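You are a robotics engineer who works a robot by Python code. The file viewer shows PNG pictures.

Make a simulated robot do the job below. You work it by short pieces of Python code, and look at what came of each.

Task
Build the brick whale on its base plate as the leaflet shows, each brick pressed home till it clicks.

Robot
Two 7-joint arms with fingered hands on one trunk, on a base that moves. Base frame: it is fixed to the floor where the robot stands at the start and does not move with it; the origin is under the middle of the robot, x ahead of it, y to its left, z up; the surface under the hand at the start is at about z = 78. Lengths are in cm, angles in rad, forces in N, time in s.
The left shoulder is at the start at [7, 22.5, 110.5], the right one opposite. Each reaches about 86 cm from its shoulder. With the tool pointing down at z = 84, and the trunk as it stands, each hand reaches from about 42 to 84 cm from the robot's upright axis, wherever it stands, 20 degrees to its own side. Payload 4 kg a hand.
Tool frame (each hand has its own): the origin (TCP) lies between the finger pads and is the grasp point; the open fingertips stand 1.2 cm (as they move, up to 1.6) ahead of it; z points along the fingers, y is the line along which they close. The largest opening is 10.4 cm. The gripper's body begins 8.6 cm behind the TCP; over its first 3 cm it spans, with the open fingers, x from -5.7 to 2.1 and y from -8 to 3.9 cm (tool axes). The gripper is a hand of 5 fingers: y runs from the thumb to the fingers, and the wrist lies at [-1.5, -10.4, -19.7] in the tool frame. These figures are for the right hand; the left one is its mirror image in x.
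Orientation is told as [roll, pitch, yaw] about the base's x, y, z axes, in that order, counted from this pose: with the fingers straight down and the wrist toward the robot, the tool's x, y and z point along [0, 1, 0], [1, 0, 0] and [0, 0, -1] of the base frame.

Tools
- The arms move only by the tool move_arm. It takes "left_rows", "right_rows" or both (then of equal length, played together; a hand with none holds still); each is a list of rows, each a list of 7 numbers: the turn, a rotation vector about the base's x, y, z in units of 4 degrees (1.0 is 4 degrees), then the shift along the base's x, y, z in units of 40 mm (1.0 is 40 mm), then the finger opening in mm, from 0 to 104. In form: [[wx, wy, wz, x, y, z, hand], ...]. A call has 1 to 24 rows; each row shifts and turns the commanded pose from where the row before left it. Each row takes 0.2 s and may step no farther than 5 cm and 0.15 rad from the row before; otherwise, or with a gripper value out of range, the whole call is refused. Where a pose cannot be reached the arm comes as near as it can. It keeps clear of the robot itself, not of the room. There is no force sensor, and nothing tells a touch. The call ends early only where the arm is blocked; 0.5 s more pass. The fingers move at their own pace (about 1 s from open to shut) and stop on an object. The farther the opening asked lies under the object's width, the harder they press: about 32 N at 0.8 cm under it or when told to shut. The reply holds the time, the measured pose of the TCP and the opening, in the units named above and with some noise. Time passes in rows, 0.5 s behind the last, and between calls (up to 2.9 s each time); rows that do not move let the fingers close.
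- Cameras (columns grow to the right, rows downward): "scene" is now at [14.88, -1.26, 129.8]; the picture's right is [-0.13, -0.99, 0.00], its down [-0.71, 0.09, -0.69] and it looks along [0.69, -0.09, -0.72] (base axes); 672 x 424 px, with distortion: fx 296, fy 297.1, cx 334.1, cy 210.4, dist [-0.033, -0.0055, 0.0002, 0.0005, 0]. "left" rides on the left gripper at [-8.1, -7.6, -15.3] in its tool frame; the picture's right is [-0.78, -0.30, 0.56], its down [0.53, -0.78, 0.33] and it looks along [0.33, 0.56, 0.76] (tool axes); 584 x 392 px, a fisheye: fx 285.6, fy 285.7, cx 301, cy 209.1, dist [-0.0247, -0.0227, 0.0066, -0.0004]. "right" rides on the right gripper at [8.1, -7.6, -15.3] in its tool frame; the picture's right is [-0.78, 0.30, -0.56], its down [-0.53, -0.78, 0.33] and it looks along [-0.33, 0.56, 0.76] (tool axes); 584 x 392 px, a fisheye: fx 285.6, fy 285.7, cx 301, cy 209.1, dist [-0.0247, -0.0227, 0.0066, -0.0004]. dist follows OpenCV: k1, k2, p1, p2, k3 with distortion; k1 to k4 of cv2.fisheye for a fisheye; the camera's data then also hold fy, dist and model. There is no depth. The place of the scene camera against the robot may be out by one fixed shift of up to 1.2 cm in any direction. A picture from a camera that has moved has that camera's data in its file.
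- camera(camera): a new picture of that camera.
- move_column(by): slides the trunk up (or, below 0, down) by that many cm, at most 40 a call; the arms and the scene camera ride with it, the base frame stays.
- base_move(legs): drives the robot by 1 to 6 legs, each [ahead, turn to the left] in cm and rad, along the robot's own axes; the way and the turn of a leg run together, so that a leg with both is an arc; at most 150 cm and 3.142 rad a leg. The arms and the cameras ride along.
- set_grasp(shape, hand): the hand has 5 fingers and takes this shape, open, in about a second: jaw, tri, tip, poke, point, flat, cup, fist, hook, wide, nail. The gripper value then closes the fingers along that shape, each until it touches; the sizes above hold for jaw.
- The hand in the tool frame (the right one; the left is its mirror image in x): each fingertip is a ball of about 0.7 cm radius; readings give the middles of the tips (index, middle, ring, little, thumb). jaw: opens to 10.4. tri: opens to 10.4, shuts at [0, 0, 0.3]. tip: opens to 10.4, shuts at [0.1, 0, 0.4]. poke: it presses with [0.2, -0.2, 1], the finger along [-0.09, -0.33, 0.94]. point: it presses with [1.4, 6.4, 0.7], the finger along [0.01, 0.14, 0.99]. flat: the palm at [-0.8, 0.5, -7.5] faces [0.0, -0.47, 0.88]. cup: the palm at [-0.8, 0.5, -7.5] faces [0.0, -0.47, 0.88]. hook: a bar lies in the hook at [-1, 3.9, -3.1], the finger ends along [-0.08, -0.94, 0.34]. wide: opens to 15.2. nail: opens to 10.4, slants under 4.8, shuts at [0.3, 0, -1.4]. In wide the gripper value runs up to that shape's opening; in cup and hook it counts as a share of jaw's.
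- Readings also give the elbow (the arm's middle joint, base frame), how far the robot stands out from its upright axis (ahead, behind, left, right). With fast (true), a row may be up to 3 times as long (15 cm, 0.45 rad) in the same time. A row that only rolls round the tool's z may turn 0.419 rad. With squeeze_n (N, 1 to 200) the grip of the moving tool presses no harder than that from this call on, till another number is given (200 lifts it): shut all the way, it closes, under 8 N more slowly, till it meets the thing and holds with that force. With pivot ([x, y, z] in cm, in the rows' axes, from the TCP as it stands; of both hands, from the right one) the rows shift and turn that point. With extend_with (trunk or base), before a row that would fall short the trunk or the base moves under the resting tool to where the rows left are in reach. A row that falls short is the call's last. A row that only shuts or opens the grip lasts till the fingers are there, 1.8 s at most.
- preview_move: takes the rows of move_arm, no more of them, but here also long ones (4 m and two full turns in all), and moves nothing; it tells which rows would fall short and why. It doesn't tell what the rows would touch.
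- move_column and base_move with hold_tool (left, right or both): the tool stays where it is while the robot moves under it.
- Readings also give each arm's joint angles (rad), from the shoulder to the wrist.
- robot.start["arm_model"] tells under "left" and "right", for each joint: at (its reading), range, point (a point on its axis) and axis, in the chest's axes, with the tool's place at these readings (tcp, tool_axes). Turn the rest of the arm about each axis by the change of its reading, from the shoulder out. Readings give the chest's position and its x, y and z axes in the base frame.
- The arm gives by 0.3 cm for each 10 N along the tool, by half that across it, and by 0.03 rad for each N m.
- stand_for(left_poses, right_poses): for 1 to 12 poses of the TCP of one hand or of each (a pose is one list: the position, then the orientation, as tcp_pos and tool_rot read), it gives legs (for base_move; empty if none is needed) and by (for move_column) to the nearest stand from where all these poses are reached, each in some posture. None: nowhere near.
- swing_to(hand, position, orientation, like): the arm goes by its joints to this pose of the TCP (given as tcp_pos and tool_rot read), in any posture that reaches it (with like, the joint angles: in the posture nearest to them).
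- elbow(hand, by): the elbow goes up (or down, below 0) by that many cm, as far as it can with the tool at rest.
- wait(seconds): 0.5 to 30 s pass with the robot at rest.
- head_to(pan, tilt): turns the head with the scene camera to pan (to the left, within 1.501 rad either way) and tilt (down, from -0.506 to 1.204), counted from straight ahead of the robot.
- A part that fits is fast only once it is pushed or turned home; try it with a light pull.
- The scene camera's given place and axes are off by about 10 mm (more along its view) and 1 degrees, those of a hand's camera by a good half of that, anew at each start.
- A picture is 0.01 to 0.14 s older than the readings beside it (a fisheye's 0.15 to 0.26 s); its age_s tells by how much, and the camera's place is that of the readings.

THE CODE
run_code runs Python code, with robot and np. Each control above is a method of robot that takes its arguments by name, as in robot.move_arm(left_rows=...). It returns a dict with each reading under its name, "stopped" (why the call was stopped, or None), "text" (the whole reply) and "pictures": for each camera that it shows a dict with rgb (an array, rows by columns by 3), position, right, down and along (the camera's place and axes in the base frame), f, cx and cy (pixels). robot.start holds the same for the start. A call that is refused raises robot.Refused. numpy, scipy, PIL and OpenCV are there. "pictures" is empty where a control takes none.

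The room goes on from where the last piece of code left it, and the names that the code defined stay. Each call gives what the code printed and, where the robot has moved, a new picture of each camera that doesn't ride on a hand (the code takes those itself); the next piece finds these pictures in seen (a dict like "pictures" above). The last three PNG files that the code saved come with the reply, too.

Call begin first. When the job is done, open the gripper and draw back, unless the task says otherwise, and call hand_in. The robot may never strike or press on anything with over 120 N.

Request:
begin()

```text
The code runs in /workdir/runs/start0.
clock: 0.0
left_tcp_pos: [58.2, 16.26, 107.6]
left_tool_rot: [0.001, 0.0, 0.0]
left_width: 10.37
left_shape: jaw
left_fingertips: [[-0.55, 5.82, 0.31], [1.1, 5.97, 0.34], [2.75, 5.94, -0.01], [4.33, 5.68, -1.96], [-0.04, -5.97, 0.21]]
left_joint angles: [1.309, 0.433, -0.618, 1.738, 0.764, -2.011, 0.709]
left_elbow: [36.73, 35.5, 104.21]
right_tcp_pos: [49.87, -25.22, 100.8]
right_tool_rot: [-0.001, 0.0, 0.001]
right_width: 10.36
right_shape: jaw
right_fingertips: [[0.58, 5.81, 0.3], [-1.18, 5.91, 0.4], [-2.76, 5.87, 0.0], [-4.28, 5.65, -1.9], [0.0, -5.92, 0.2]]
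right_joint angles: [0.935, 0.728, -0.361, 2.143, 0.878, -2.009, 0.698]
right_elbow: [28.34, -43.84, 97.09]
trunk travel left (down, up): [-60.0, 34.0]
robot x, y, heading: [-0.02, -0.2, 0.005]
stands out: [65.9, 27.0, 43.0, 51.8]
chest position: [-0.05, -0.03, 110.49]
chest axes: [[1.0, 0.0, -0.0002], [0.0, 1.0, 0.0], [0.0002, 0.0, 1.0]]
head pan, tilt: [-0.126, 0.803]
at 0 s; pictures: scene
```

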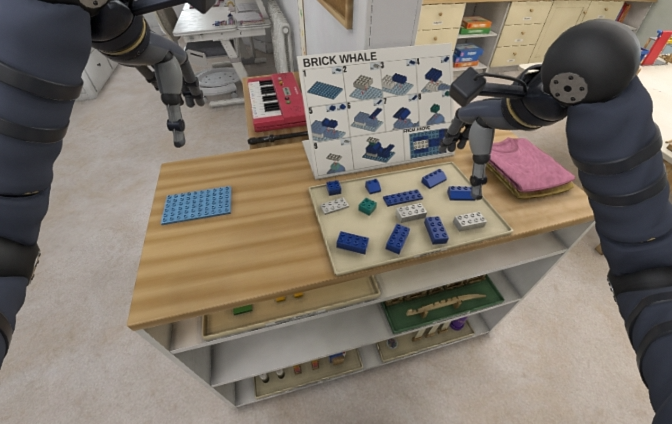

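```python
import numpy as np, cv2, json
from PIL import Image
print(robot.start.keys())
for k,v in robot.start.items():
    if k not in('pictures','text'): print(k, v)
p=robot.start['pictures']['scene']
print({k:v for k,v in p.items() if k!='rgb'})
def save(p,name,scale=1):
    im=Image.fromarray(p['rgb'] if isinstance(p,dict) else p)
    if scale!=1: im=im.resize((int(im.width*scale),int(im.height*scale)),Image.LANCZOS)
    im.save(name)
save(p,'s0.png',2.5)
r=robot.camera(camera='right'); print(r['text']); save(r['pictures']['right'],'r0.png',2)
l=robot.camera(camera='left'); save(l['pictures']['left'],'l0.png',2)
```

```text
dict_keys(['stopped', 'text', 'clock', 'left_tcp_pos', 'left_tool_rot', 'left_width', 'left_shape', 'left_fingertips', 'left_joint angles', 'left_elbow', 'right_tcp_pos', 'right_tool_rot', 'right_width', 'right_shape', 'right_fingertips', 'right_joint angles', 'right_elbow', 'trunk travel left (down, up)', 'robot x, y, heading', 'stands out', 'chest position', 'chest axes', 'head pan, tilt', 'pictures', 'arm_model'])
stopped None
clock 0.0
left_tcp_pos [58.2, 16.26, 107.6]
left_tool_rot [0.001, 0.0, 0.0]
left_width 10.37
left_shape jaw
left_fingertips [[-0.55, 5.82, 0.31], [1.1, 5.97, 0.34], [2.75, 5.94, -0.01], [4.33, 5.68, -1.96], [-0.04, -5.97, 0.21]]
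left_joint angles [1.309, 0.433, -0.618, 1.738, 0.764, -2.011, 0.709]
left_elbow [36.73, 35.5, 104.21]
right_tcp_pos [49.87, -25.22, 100.8]
right_tool_rot [-0.001, 0.0, 0.001]
right_width 10.36
right_shape jaw
right_fingertips [[0.58, 5.81, 0.3], [-1.18, 5.91, 0.4], [-2.76, 5.87, 0.0], [-4.28, 5.65, -1.9], [0.0, -5.92, 0.2]]
right_joint angles [0.935, 0.728, -0.361, 2.143, 0.878, -2.009, 0.698]
right_elbow [28.34, -43.84, 97.09]
trunk travel left (down, up) [-60.0, 34.0]
robot x, y, heading [-0.02, -0.2, 0.005]
stands out [65.9, 27.0, 43.0, 51.8]
chest position [-0.05, -0.03, 110.49]
chest axes [[1.0, 0.0, -0.0002], [0.0, 1.0, 0.0], [0.0002, 0.0, 1.0]]
head pan, tilt [-0.126, 0.803]
arm_model {'left': {'at': [1.30882, 0.43371, -0.61802, 1.7387, 0.76463, -2.0101, 0.70808], 'range': [[-1.15192, 2.96706], [-0.40143, 2.56563], [-2.56563, 2.56563], [0.03491, 2.51327], [-2.86234, 2.86234], [-2.00713, 2.00713], [-3.00197, 3.00197]], 'point': [[6.98, 15.5, 0.01], [6.98, 22.5, 0.01], [15.66, 26.66, -2.32], [36.8, 35.32, -6.3], [41.58, 30.13, 0.95], [47.77, 17.73, 16.83], [51.08, 17.73, 12.44]], 'axis': [[0.0, -1.0, 0.0], [0.2588, 0.0, 0.9659], [-0.8765, -0.4202, 0.2349], [0.1808, -0.7396, -0.6484], [-0.2935, 0.5886, -0.7533], [-0.5194, -0.7597, -0.3913], [-0.6016, -0.0002, 0.7988]], 'slides': [False, False, False, False, False, False, False], 'tcp': [58.21, 16.23, -2.89], 'tool_axes': [[-0.0002, 1.0, 0.0], [1.0, 0.0002, -0.0002], [-0.0002, 0.0, -1.0]]}, 'right': {'at': [0.93602, 0.72728, -0.36128, 2.14292, 0.87808, -2.00835, 0.69796], 'range': [[-1.15192, 2.96706], [-0.40143, 2.56563], [-2.56563, 2.56563], [0.03491, 2.51327], [-2.86234, 2.86234], [-2.00713, 2.00713], [-3.00197, 3.00197]], 'point': [[6.98, -15.5, 0.01], [6.98, -22.5, 0.01], [12.93, -29.08, -4.38], [28.32, -43.91,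 -13.38], [33.11, -38.97, -5.96], [39.42, -26.7, 9.98], [42.73, -26.7, 5.59]], 'axis': [[0.0, -1.0, 0.0], [-0.5929, 0.0, -0.8053], [0.6016, -0.6648, -0.4428], [-0.2913, -0.6988, 0.6534], [0.2996, 0.582, 0.756], [0.5131, -0.7663, 0.3867], [0.6016, -0.0003, -0.7988]], 'slides': [False, False, False, False, False, False, False], 'tcp': [49.86, -25.2, -9.75], 'tool_axes': [[0.0004, 1.0, -0.0001], [1.0, -0.0004, -0.0003], [-0.0003, -0.0001, -1.0]]}}
{'position': array([ 14.88,  -1.26, 129.8 ]), 'right': array([-0.126, -0.992,  0.   ]), 'down': array([-0.7143,  0.0907, -0.6939]), 'along': array([ 0.6884, -0.0874, -0.72  ]), 'f': 296.0, 'cx': 334.1, 'cy': 210.4, 'fy': 297.1, 'dist': array([-0.033 , -0.0055,  0.0002,  0.0005,  0.    ]), 'model': 'radial', 'age_s': 0.02}
taken
at 0 s; pictures: s0.png, r0.png, l0.png
```

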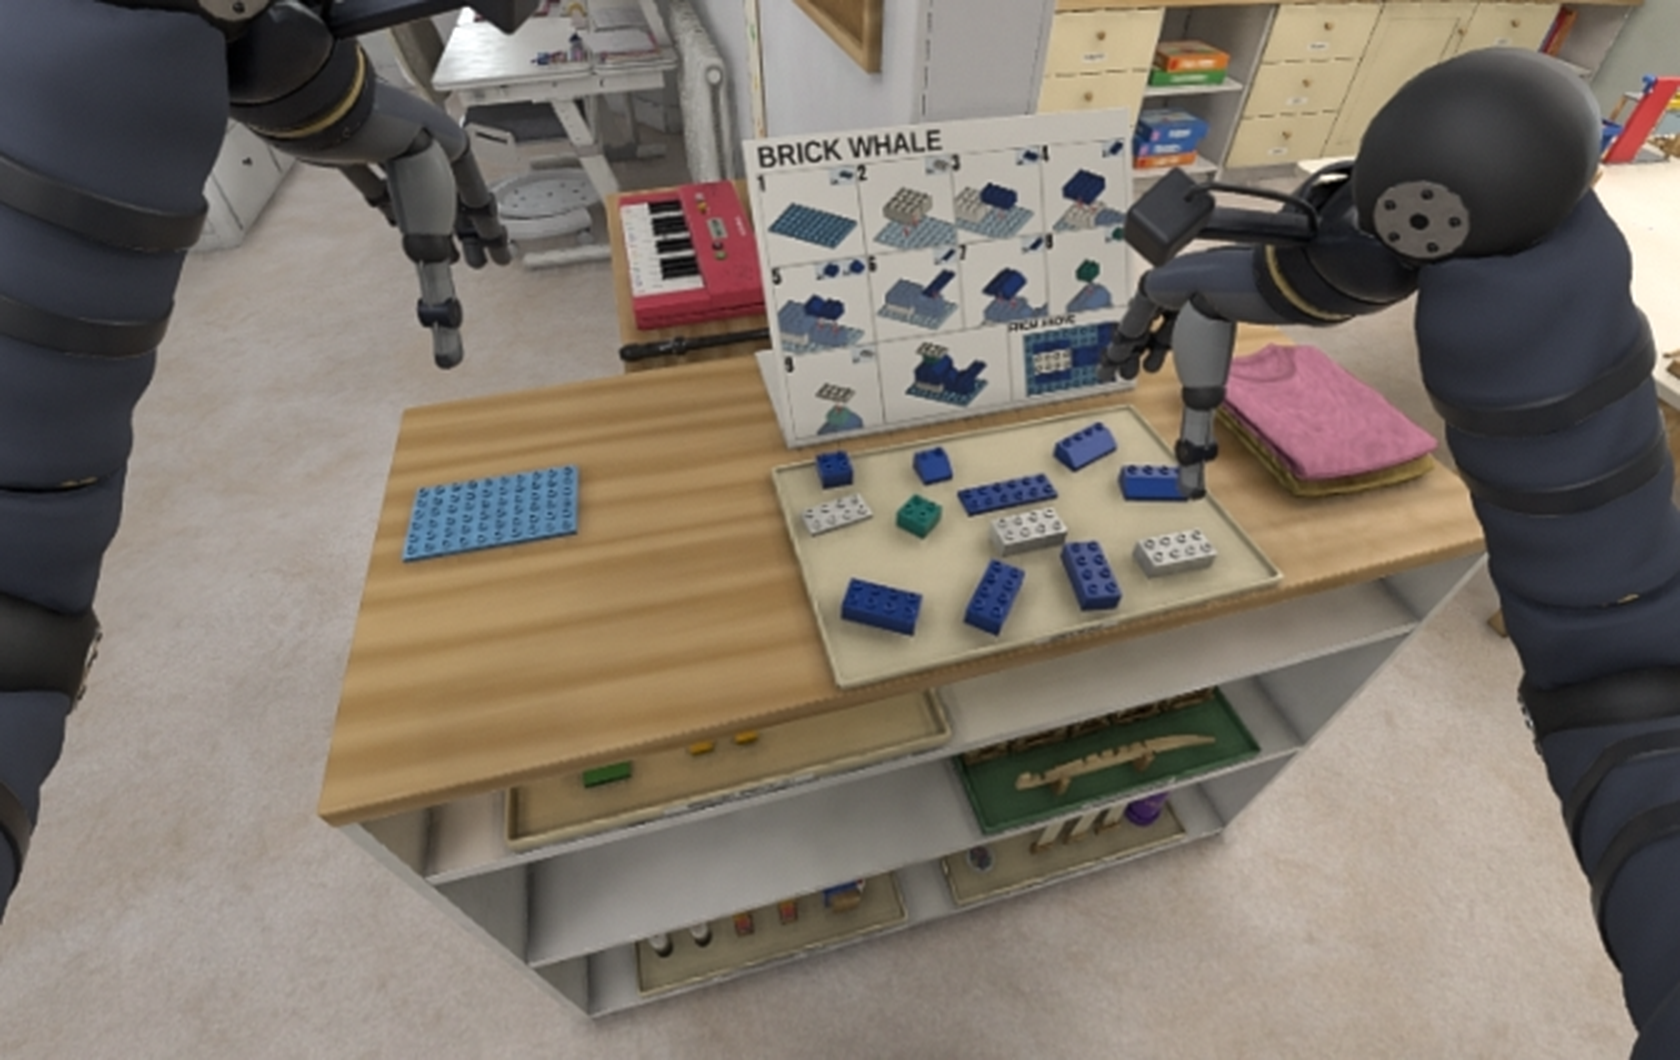

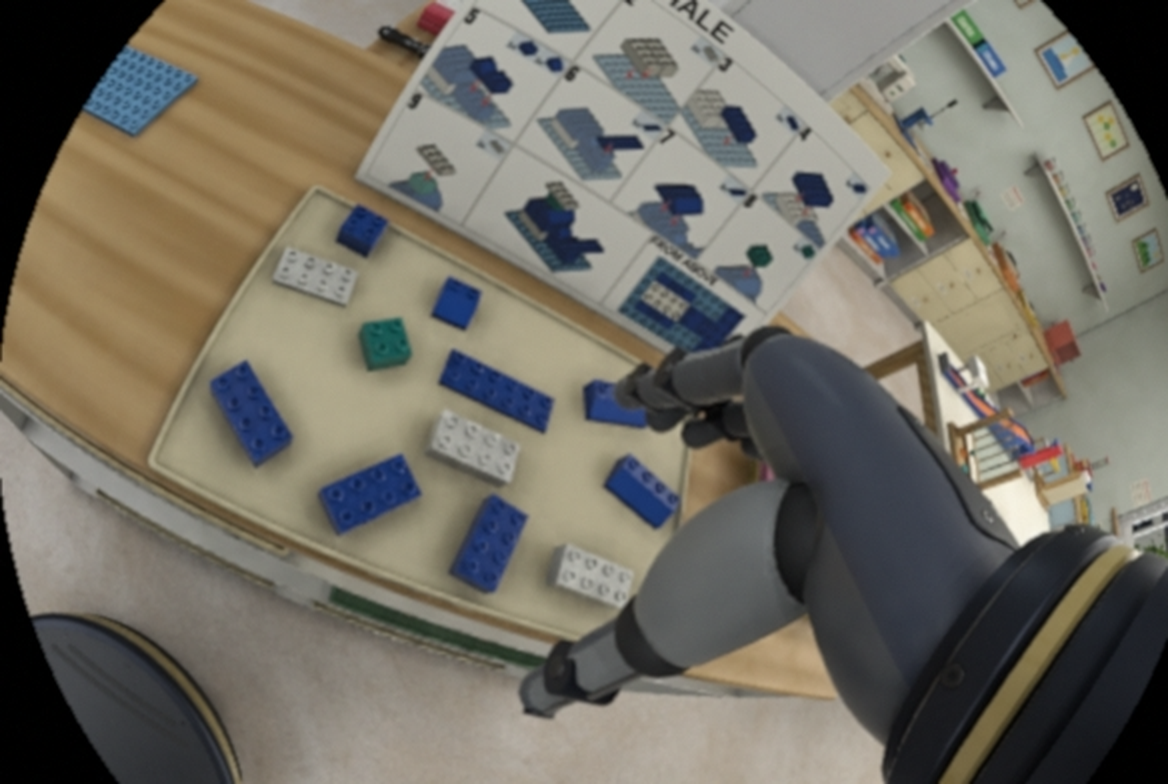

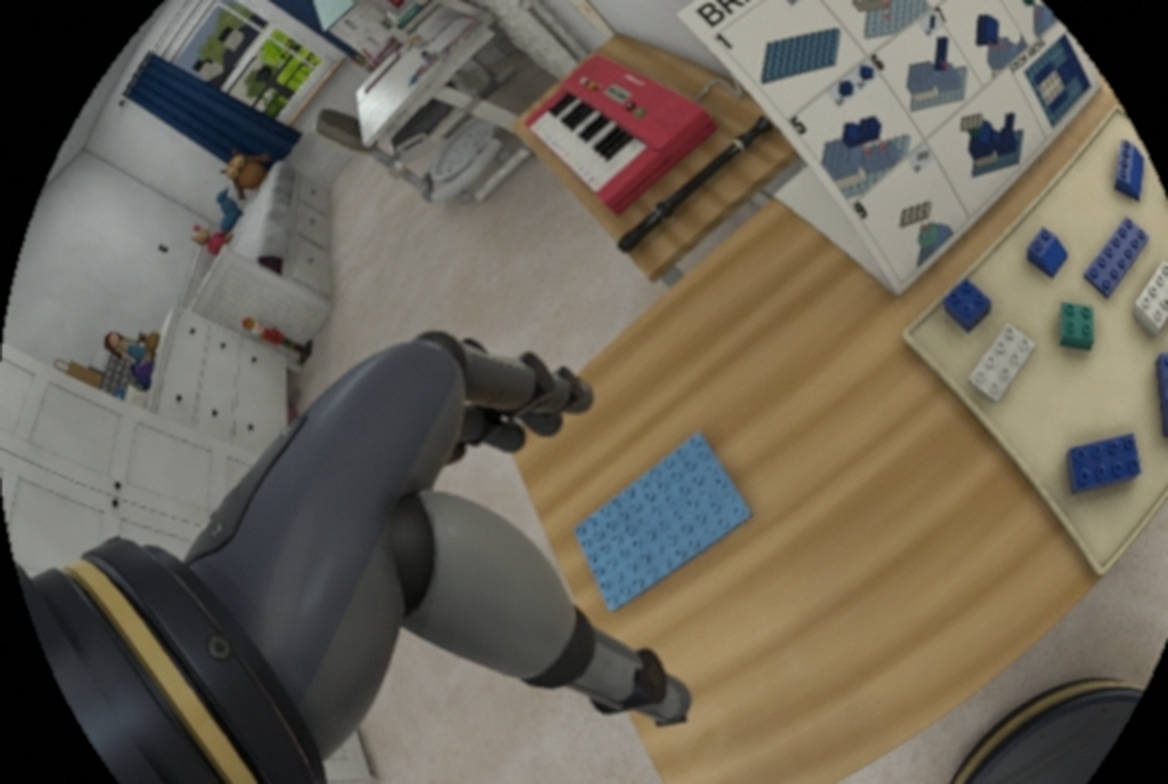

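```python
helpers = r'''
import numpy as np, cv2, json, pickle
from PIL import Image, ImageDraw
from scipy.spatial.transform import Rotation as Rot
R0=np.array([[0,1,0],[1,0,0],[0,0,-1.]]).T
def rpy2R(r): return Rot.from_euler('xyz',r).as_matrix()@R0
def R2rpy(R): return Rot.from_matrix(R@R0.T).as_euler('xyz')
def save(p,name,scale=1,box=None):
    im=Image.fromarray(p['rgb'] if isinstance(p,dict) else p)
    if box is not None: im=im.crop(box)
    if scale!=1: im=im.resize((int(im.width*scale),int(im.height*scale)),Image.LANCZOS)
    im.save(name)
def camR(p):
    R=np.array([p['right'],p['down'],p['along']],float).T
    u,s,vt=np.linalg.svd(R); return u@vt
def proj(p,P):
    P=np.atleast_2d(np.asarray(P,float))
    c=(P-np.array(p['position']))@camR(p)
    d=p['dist']
    if p['model']=='radial':
        x=c[:,0]/c[:,2]; y=c[:,1]/c[:,2]; r2=x*x+y*y
        k=1+d[0]*r2+d[1]*r2**2+d[4]*r2**3
        xd=x*k+2*d[2]*x*y+d[3]*(r2+2*x*x); yd=y*k+d[2]*(r2+2*y*y)+2*d[3]*x*y
    else:
        r=np.hypot(c[:,0],c[:,1])+1e-12; th=np.arctan2(r,c[:,2])
        td=th*(1+d[0]*th**2+d[1]*th**4+d[2]*th**6+d[3]*th**8)
        xd=td*c[:,0]/r; yd=td*c[:,1]/r
    return np.c_[xd*p['f']+p['cx'], yd*p['fy']+p['cy']]
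def rays(p,uv):
    uv=np.atleast_2d(np.asarray(uv,float)); d=p['dist']
    xd=(uv[:,0]-p['cx'])/p['f']; yd=(uv[:,1]-p['cy'])/p['fy']
    if p['model']=='radial':
        x,y=xd.copy(),yd.copy()
        for i in range(30):
            r2=x*x+y*y;k=1+d[0]*r2+d[1]*r2**2+d[4]*r2**3
            x=(xd-2*d[2]*x*y-d[3]*(r2+2*x*x))/k; y=(yd-d[2]*(r2+2*y*y)-2*d[3]*x*y)/k
        c=np.c_[x,y,np.ones(len(x))]
    else:
        td=np.hypot(xd,yd)+1e-12; th=td.copy()
        for i in range(30): th=td/(1+d[0]*th**2+d[1]*th**4+d[2]*th**6+d[3]*th**8)
        c=np.c_[np.sin(th)*xd/td,np.sin(th)*yd/td,np.cos(th)]
    c/=np.linalg.norm(c,axis=1)[:,None]
    return c@camR(p).T
def onz(p,uv,z):
    r=rays(p,uv); o=np.array(p['position'])
    return o+r*((z-o[2])/r[:,2])[:,None]
def tri(obs):
    A=np.zeros((3,3));b=np.zeros(3)
    for p,uv in obs:
        r=rays(p,uv)[0];M=np.eye(3)-np.outer(r,r);A+=M;b+=M@np.array(p['position'])
    X=np.linalg.solve(A,b)
    return X,[np.round(proj(p,X)[0]-np.array(uv),1) for p,uv in obs]
def warp(p,O,U,V,w,h,s):
    # picture of the plane O+u*U+v*V, s px/cm
    u,v=np.meshgrid(np.arange(int(w*s))/s,np.arange(int(h*s))/s)
    P=np.array(O)+u.reshape(-1,1)*np.array(U)+v.reshape(-1,1)*np.array(V)
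    m=proj(p,P).reshape(u.shape+(2,)).astype(np.float32)
    return cv2.remap(p['rgb'],m[...,0],m[...,1],cv2.INTER_CUBIC)
'''
open('h1.py','w').write(helpers); exec(helpers)
np.set_printoptions(precision=2,suppress=True,linewidth=160)
s0=robot.start['pictures']['scene']; r0=r['pictures']['right']; l0=l['pictures']['left']
print({k:v for k,v in r0.items() if k!='rgb'})
print('plate',onz(s0,np.array([[418,489],[577,465],[577,533],[403,560]])/2.5,78.3))
print('tray',onz(s0,np.array([[773,468],[1130,406],[1281,577],[838,686]])/2.5,79))
print('table',onz(s0,np.array([[405,409],[320,812],[1484,537]])/2.5,78))
print('leaf',onz(s0,np.array([[790,447],[1137,388]])/2.5,78))
print(tri([(s0,np.array([790,447])/2.5),(r0,np.array([358,178])/2),(l0,np.array([898,293])/2)]))
print(tri([(s0,np.array([743,140])/2.5),(l0,np.array([680,12])/2)]))
print(tri([(s0,np.array([1128,109])/2.5),(r0,np.array([890,175])/2)]))
print(tri([(s0,np.array([577,465])/2.5),(r0,np.array([198,77])/2),(l0,np.array([700,432])/2)]))
print(tri([(s0,np.array([838,686])/2.5),(r0,np.array([150,466])/2),(l0,np.array([1100,574])/2)]))
```

```text
{'position': array([ 42.02, -17.08, 115.91]), 'right': array([ 0.3 , -0.78,  0.56]), 'down': array([-0.78, -0.54, -0.33]), 'along': array([ 0.56, -0.33, -0.76]), 'f': 285.6, 'cx': 301.0, 'cy': 209.1, 'fy': 285.7, 'dist': array([-0.02, -0.02,  0.01, -0.  ]), 'model': 'fisheye', 'age_s': 0.188}
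plate [[74.75 34.4  78.3 ]
 [76.39 18.4  78.3 ]
 [66.33 17.26 78.3 ]
 [64.86 33.25 78.3 ]]
tray [[ 72.47  -2.1   79.  ]
 [ 77.96 -43.06  79.  ]
 [ 52.04 -46.63  79.  ]
 [ 46.06  -5.44  79.  ]]
table [[ 89.44  39.82  78.  ]
 [ 40.75  32.99  78.  ]
 [ 54.86 -70.89  78.  ]]
leaf [[ 76.78  -4.18  78.  ]
 [ 82.49 -46.15  78.  ]]
(array([76.26, -3.67, 78.09]), [array([-1.7,  1.1]), array([ 1. , -0.6]), array([ 1.6, -1.5])])
(array([ 92.31,  -1.71, 103.83]), [array([-0.9,  2. ]), array([-0.4, -2.9])])
(array([102.78, -45.99, 102.41]), [array([-1.9,  0.8]), array([2. , 1.1])])
(array([75.39, 18.49, 78.79]), [array([-1.3,  1.1]), array([ 0.3, -1.2]), array([ 1.8, -1.6])])
(array([46.36, -5.26, 78.02]), [array([-1.1,  1.4]), array([-0.3, -1.3]), array([ 1.6, -2.1])])
at 0 s; pictures: none, as the robot has not moved
```

```python
h2 = r'''
ST={}
def upd(r):
    for k,v in r.items():
        if k not in('pictures','text'): ST[k]=v
    if r.get('stopped'): print('STOPPED:',r['stopped'])
    return r
def pose(h): return np.array(ST[h+'_tcp_pos'],float), rpy2R(ST[h+'_tool_rot'])
GRIP={'left':104.,'right':104.}
def mkrows(dp,dR,w,v=3.0,om=0.12,n=None):
    rv=Rot.from_matrix(dR).as_rotvec()
    if n is None: n=int(max(1,np.ceil(np.linalg.norm(dp)/v),np.ceil(np.linalg.norm(rv)/om)))
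    return [list(map(float,np.r_[rv/n/np.radians(4),np.asarray(dp)/n/4.0,w])) for i in range(n)]
def play(h,rows,**kw):
    r=None
    for i in range(0,len(rows),24):
        r=upd(robot.move_arm(**{h+'_rows':rows[i:i+24]},**kw))
        if r.get('stopped'): break
    return r
def show(h):
    print(h,np.array(ST[h+'_tcp_pos']),np.round(ST[h+'_tool_rot'],3).tolist(),'w',ST[h+'_width'],'q',np.round(ST[h+'_joint angles'],2).tolist(),'t',ST['clock'])
def rowsto(h,pos,R=None,w=None,v=3.0,om=0.12):
    p,Rc=pose(h)
    if R is None: R=Rc
    R=np.asarray(R,float)
    if R.shape==(3,): R=rpy2R(R)
    return mkrows(np.asarray(pos,float)-p,R@Rc.T,GRIP[h] if w is None else w,v,om)
def go(h,pos,R=None,w=None,v=3.0,om=0.12,quiet=False,**kw):
    if w is not None: GRIP[h]=float(w)
    r=play(h,rowsto(h,pos,R,w,v,om),**kw)
    if not quiet: show(h)
    return r
def rel(h,dp,rv=(0,0,0),w=None,v=3.0,om=0.12,quiet=False,**kw):
    if w is not None: GRIP[h]=float(w)
    r=play(h,mkrows(np.asarray(dp,float),Rot.from_rotvec(rv).as_matrix(),GRIP[h],v,om),**kw)
    if not quiet: show(h)
    return r
def grip(h,w,**kw):
    GRIP[h]=float(w); r=play(h,[[0,0,0,0,0,0,float(w)]],**kw); show(h); return r
def prev(h,pos,R=None):
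    rows=rowsto(h,pos,R,None,4.5,0.14)
    if len(rows)>24: rows=rowsto(h,pos,R,None,10,0.3)
    r=robot.preview_move(**{h+'_rows':rows}); print(r['text']); return r
PICS=[]
def cam(c,n=1):
    ps=[]
    for i in range(n):
        r=robot.camera(camera=c); ps.append(r['pictures'][c])
    p=dict(ps[-1])
    if n>1:
        p['rgb']=np.mean([q['rgb'].astype(np.float32) for q in ps],0).round().astype(np.uint8)
        for k in('position','right','down','along'): p[k]=np.mean([q[k] for q in ps],0)
    p['cam']=c; p['st']=dict(ST); p['id']=len(PICS); PICS.append(p)
    return p
'''
open('h2.py','w').write(h2); exec(h2)
upd(robot.start)
print(r.keys())
LB=np.array([76.3,-3.7,78.1]); LU=np.array([0.135,-0.991,0]); LV=np.array([92.3,-1.7,103.8])-LB; LV-=LU*(LV@LU); print(np.linalg.norm(LV)); LV/=np.linalg.norm(LV); LN=np.cross(LU,LV); print(LU,LV,LN)
grip('right',0)
R=rpy2R([0,0,0.3]); camoff=np.array([8.1,-7.6,-15.3])
for u,v in[(10,20),(30,20),(10,8),(30,8)]:
    C=LB+LU*u+LV*v+LN*23
    T=C-R@camoff
    print(C,T,(T-LB)@LN)
    prev('right',T,R)
```

```text
dict_keys(['stopped', 'text', 'taken', 'pictures'])
30.33905611081703
[ 0.14 -0.99  0.  ] [0.53 0.07 0.85] [-0.84 -0.11  0.53]
right [ 49.87 -25.22 100.8 ] [-0.001, 0.0, 0.001] w 0.0 q [0.94, 0.73, -0.36, 2.14, 0.88, -2.01, 0.7] t 3.9
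[ 68.87 -14.81 107.27] [ 78.53 -20.3   91.97] 7.398309363381738
every row is in reach
right fingertips at the last pose, as now bent (base frame): [[78.6, -19.5, 91.5], [79.0, -21.3, 91.6], [79.7, -22.8, 91.9], [80.3, -24.3, 93.2], [78.1, -20.4, 91.7]]
[ 71.57 -34.63 107.27] [ 81.23 -40.12  91.97] 7.398309363381736
right hand would fall short: row 8 (row 8: the arm is stretched; short by 4.2 cm and 0.035 rad; no clear posture reaches the last pose from here; it does with the base 10.0 cm ahead and 0.0 to the left; with extend_with the robot looks for a place from which the rows are in reach)
right fingertips at the last pose, as now bent (base frame): [[81.3, -39.3, 91.5], [81.8, -41.1, 91.6], [82.4, -42.5, 91.9], [83.0, -44.0, 93.2], [81.1, -40.2, 91.7]]
[ 62.55 -15.67  97.1 ] [ 72.21 -21.16  81.8 ] 7.39830936338174
every row is in reach
right fingertips at the last pose, as now bent (base frame): [[72.3, -20.4, 81.4], [72.8, -22.2, 81.5], [73.4, -23.6, 81.8], [74.0, -25.1, 83.1], [72.1, -21.3, 81.7]]
[ 65.25 -35.49  97.1 ] [ 74.91 -40.98  81.8 ] 7.398309363381737
every row is in reach
right fingertips at the last pose, as now bent (base frame): [[75.0, -40.2, 81.4], [75.4, -42.0, 81.5], [76.1, -43.4, 81.8], [76.7, -44.9, 83.1], [75.0, -41.1, 81.7]]
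at 4 s; pictures: scene
```

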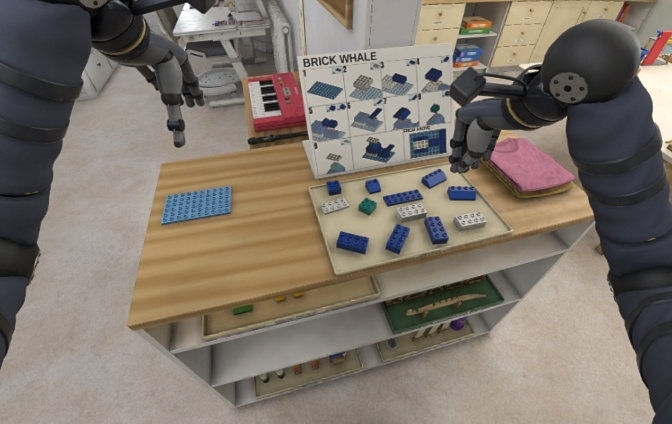

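```python
R=rpy2R([0,-0.25,0.3])
C=LB+LU*12+LV*20+LN*23; T=C-R@camoff; print(T,(T-LB)@LN)
go('right',T,R)
p=cam('right',4); save(p,'a.png',2.5)
w=warp(p,LB+LV*31-LU*1,LU,-LV,44,32,36); save(w,'b.png')
```

```text
[ 82.19 -21.23  94.32] 5.68437526764133
right [ 82.27 -21.32  93.94] [0.0, -0.244, 0.296] w 0.0 q [1.3, 0.27, -0.61, 0.69, 0.83, -0.97, -0.18] t 7.7
at 8 s; pictures: scene, a.png, b.png
```

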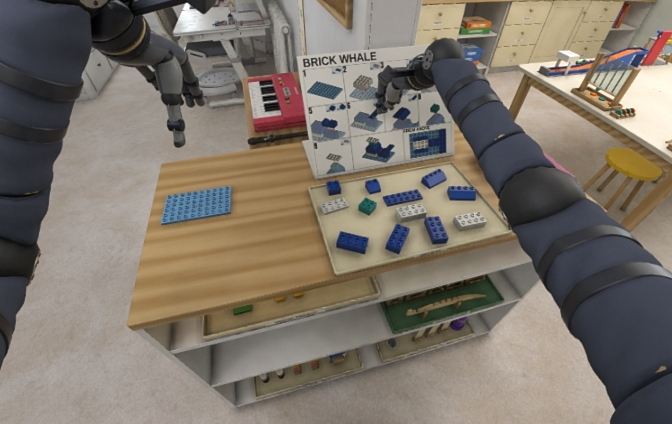

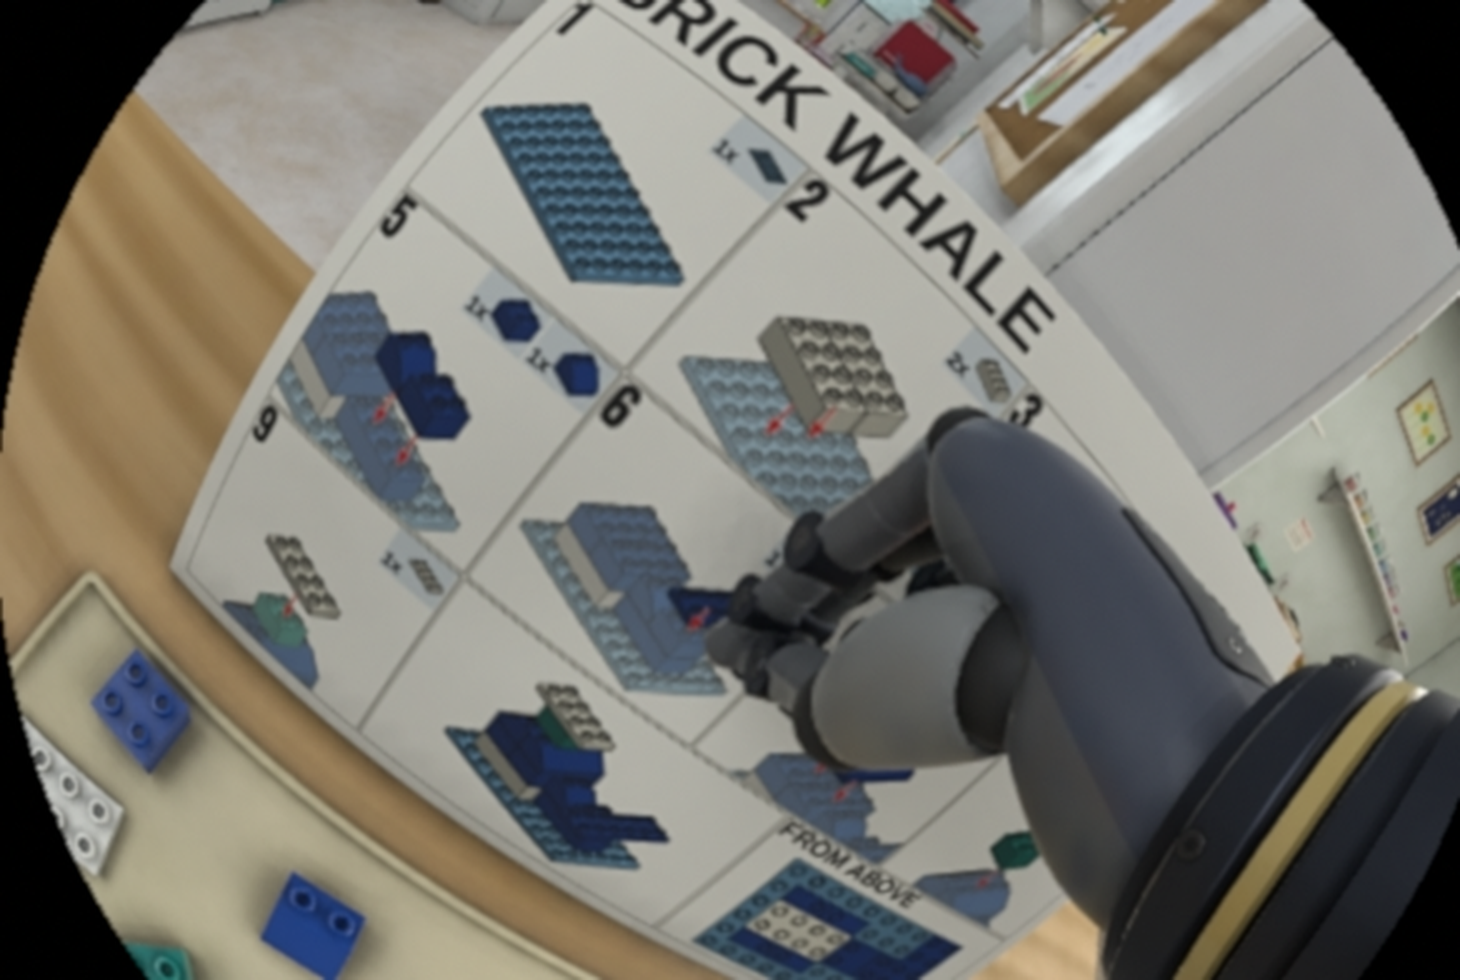

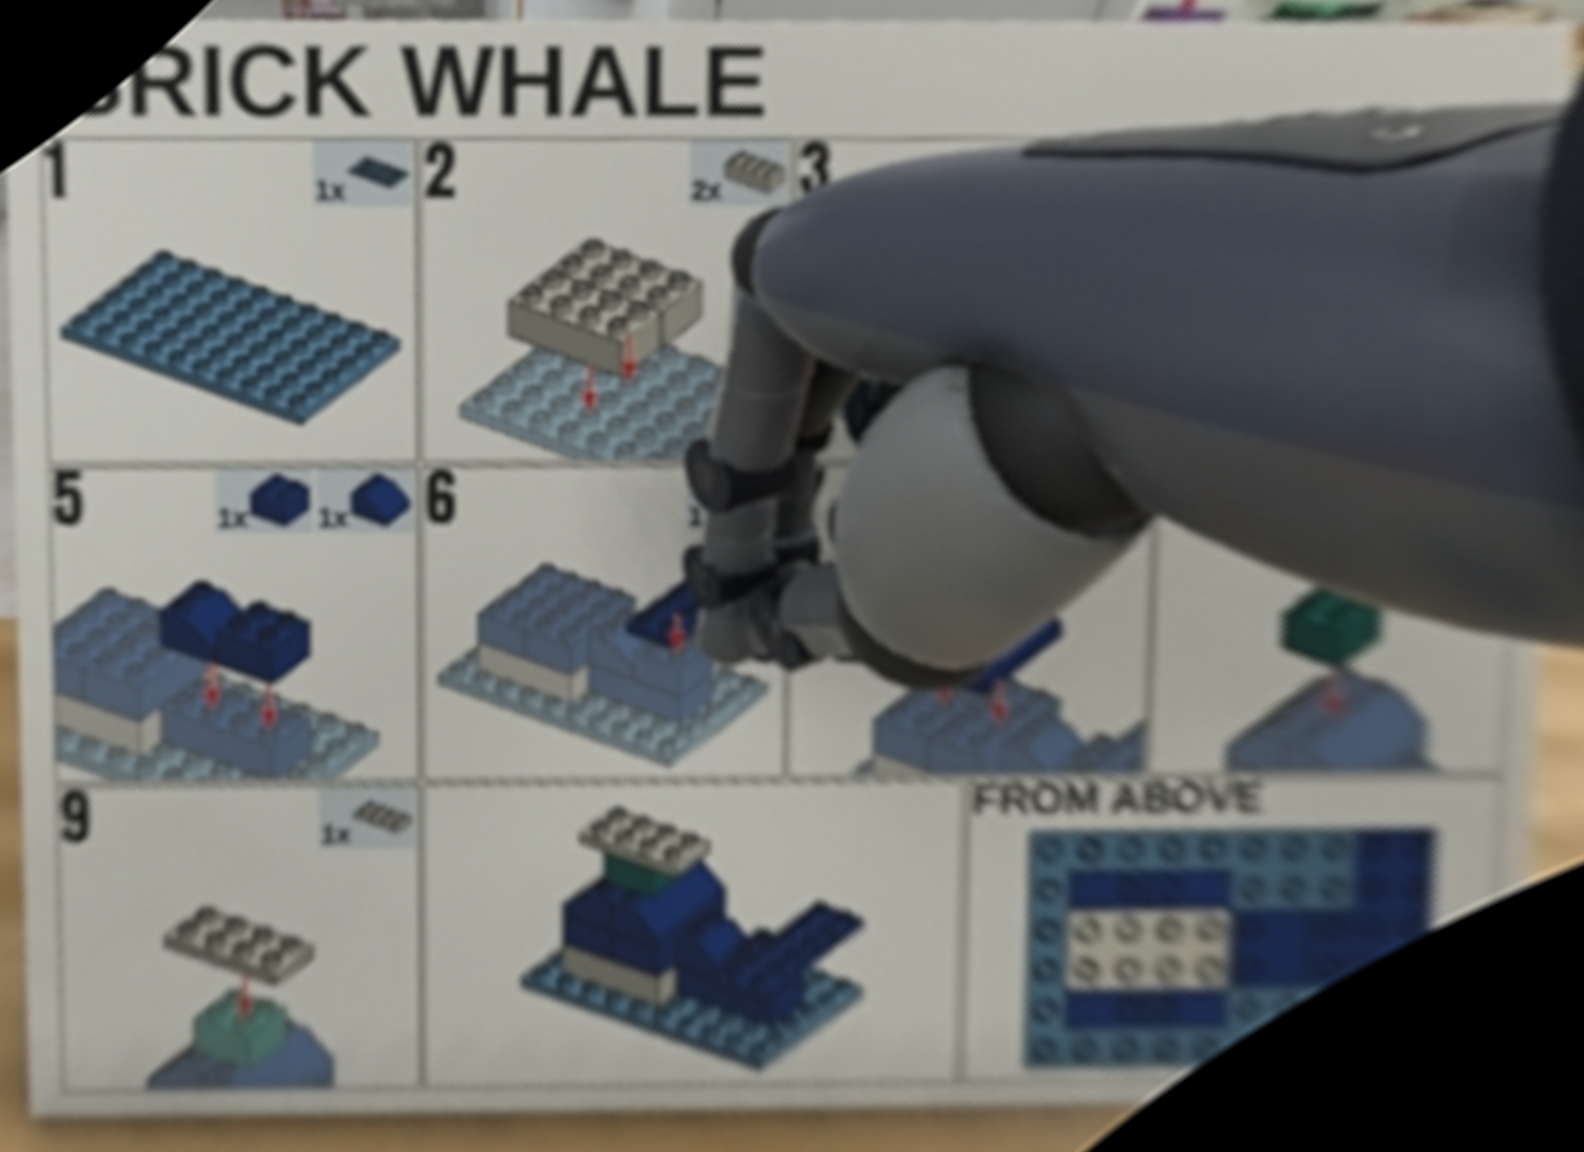

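```python
upd(robot.wait(seconds=1)); show('right')
LP=[p]
R=rpy2R([0,-0.3,0.2])
for u,v in [(22,17),(30,14),(36,12)]:
    C=LB+LU*u+LV*v+LN*23; T=C-R@camoff; print(T,(T-LB)@LN)
    prev('right',T,R)
```

```text
right [ 82.3  -21.29  93.9 ] [0.0, -0.244, 0.296] w 0.0 q [1.3, 0.27, -0.61, 0.69, 0.83, -0.97, -0.18] t 8.7
[ 82.07 -32.51  92.35] 6.027466993193938
every row is in reach
right fingertips at the last pose, as now bent (base frame): [[82.1, -31.7, 92.4], [82.5, -33.2, 92.4], [82.8, -35.0, 92.8], [82.9, -36.7, 94.1], [82.1, -32.4, 92.8]]
[ 81.57 -40.65  89.81] 6.0274669931939355
every row is in reach
right fingertips at the last pose, as now bent (base frame): [[81.6, -39.8, 89.8], [82.0, -41.3, 89.9], [82.3, -43.2, 90.3], [82.4, -44.8, 91.5], [81.6, -40.6, 90.2]]
[ 81.33 -46.74  88.12] 6.027466993193932
right hand would fall short: row 5, 6 (row 5: the arm is stretched; short by 0.7 cm and 0.0 rad; no clear posture reaches the last pose from here; it does with the base 10.0 cm ahead and 0.0 to the left; with extend_with the robot looks for a place from which the rows are in reach)
right fingertips at the last pose, as now bent (base frame): [[81.4, -45.9, 88.2], [81.8, -47.4, 88.2], [82.1, -49.3, 88.6], [82.2, -50.9, 89.9], [81.4, -46.6, 88.6]]
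at 9 s; pictures: scene
```

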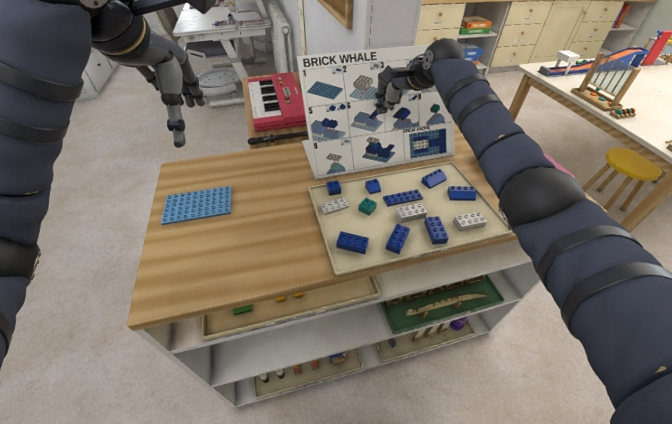

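```python
for i,(u,v) in enumerate([(22,17),(31,14)]):
    C=LB+LU*u+LV*v+LN*22; T=C-R@camoff
    go('right',T,R)
    p=cam('right',4); LP.append(p)
    w=warp(p,LB+LV*31-LU*1,LU,-LV,44,32,36); save(w,'b%d.png'%i)
```

```text
right [ 82.76 -32.39  92.26] [0.001, -0.3, 0.208] w 0.0 q [1.27, 0.39, -0.51, 0.6, 0.9, -0.88, -0.34] t 10.1
right [ 82.75 -38.67  90.3 ] [0.0, -0.304, 0.199] w 0.0 q [1.45, 0.35, -0.36, 0.11, 1.0, -0.77, -0.78] t 11.2
at 11 s; pictures: scene, b0.png, b1.png
```

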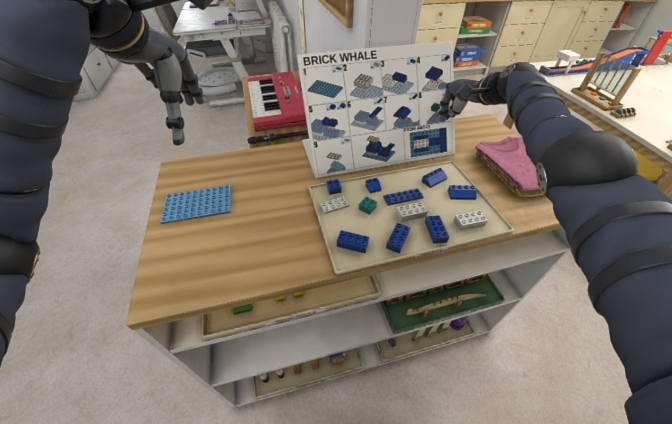

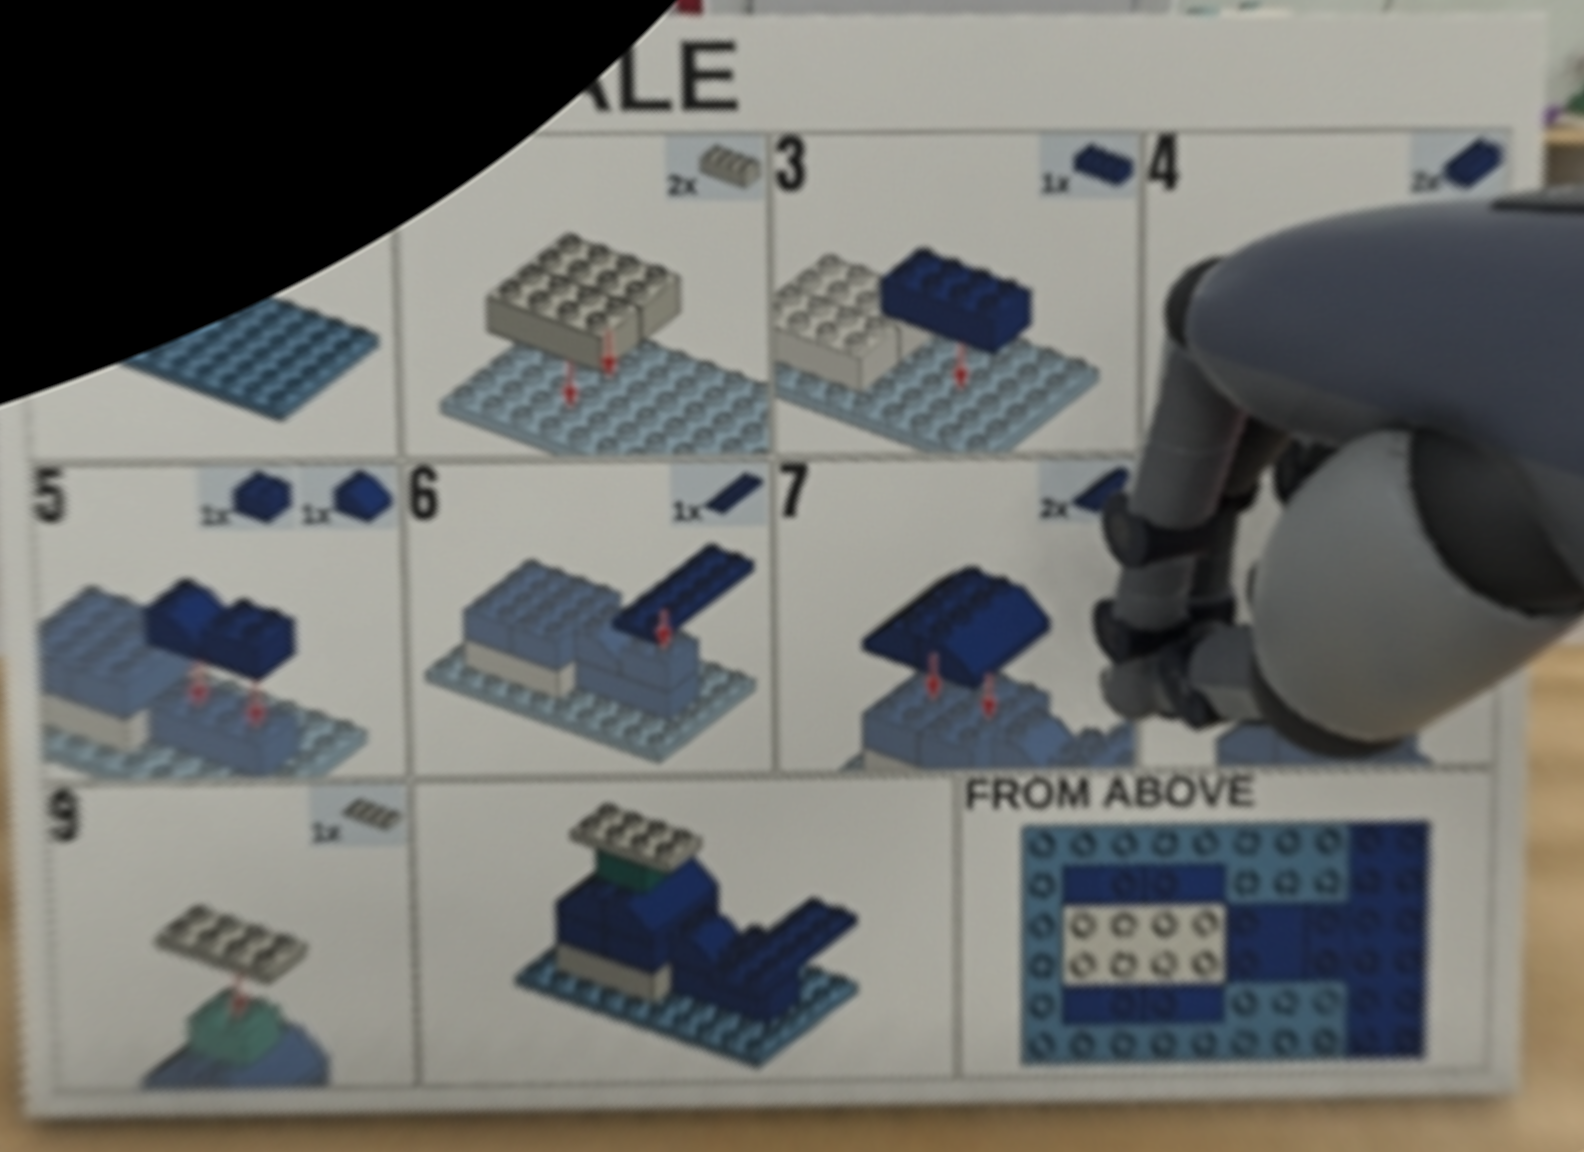

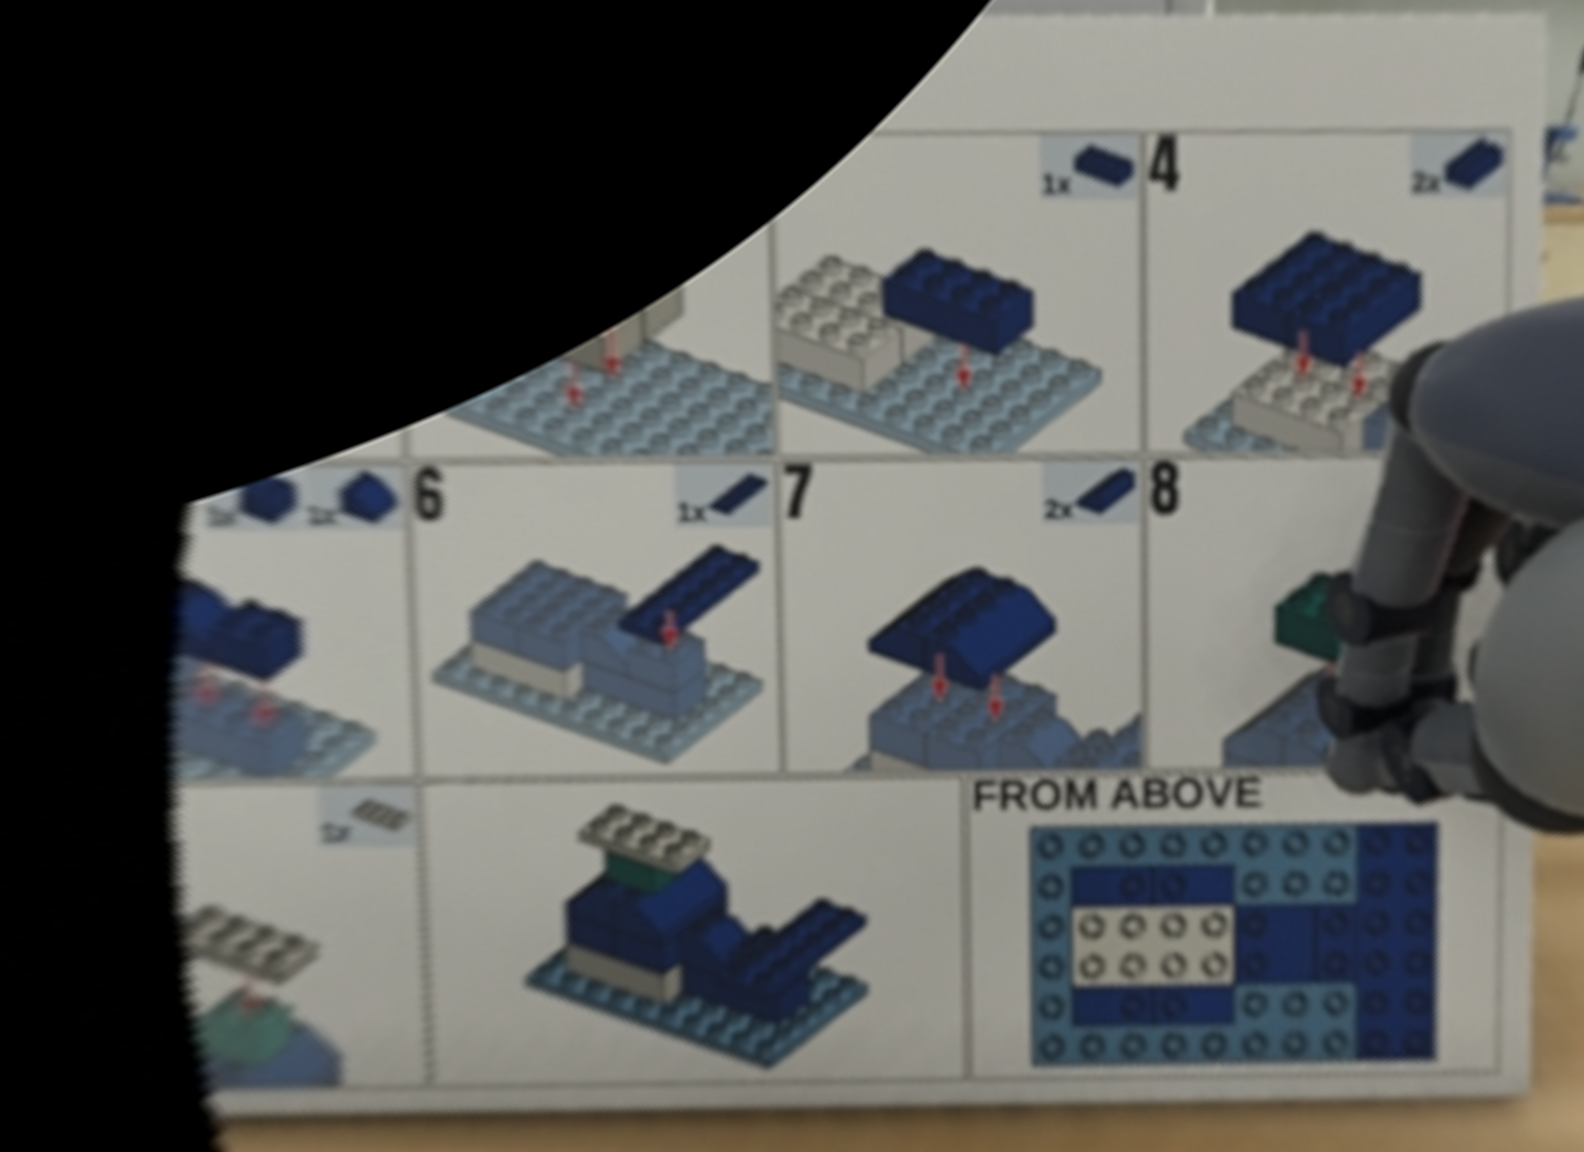

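```python
go('right',[72,-32,95],[0,-0.2,0.2])
def gam(im,g=0.55,k=1.15): return np.clip(255*k*(im/255.)**g,0,255).astype(np.uint8)
def panel(p,x0,y0,x1,y1,s=80):
    return warp(p,LB+LV*(31-y0/36)+LU*(x0/36-1),LU,-LV,(x1-x0)/36,(y1-y0)/36,s)
a=gam(panel(LP[2],420,780,1500,1090,52)); save(a,'a.png')
b=gam(np.hstack([panel(LP[0],40,470,420,780,55),panel(LP[1],410,460,1140,770,55)])); save(b,'b.png')
c=gam(np.hstack([panel(LP[2],780,130,1520,460,50),panel(LP[0],1150,470,1520,800,50)])); save(c,'c.png')
```

```text
right [ 72.05 -31.97  94.78] [0.0, -0.205, 0.194] w 0.0 q [1.05, 0.67, -0.55, 1.31, 0.87, -1.2, 0.07] t 13.0
at 13 s; pictures: scene, a.png, b.png, c.png
```

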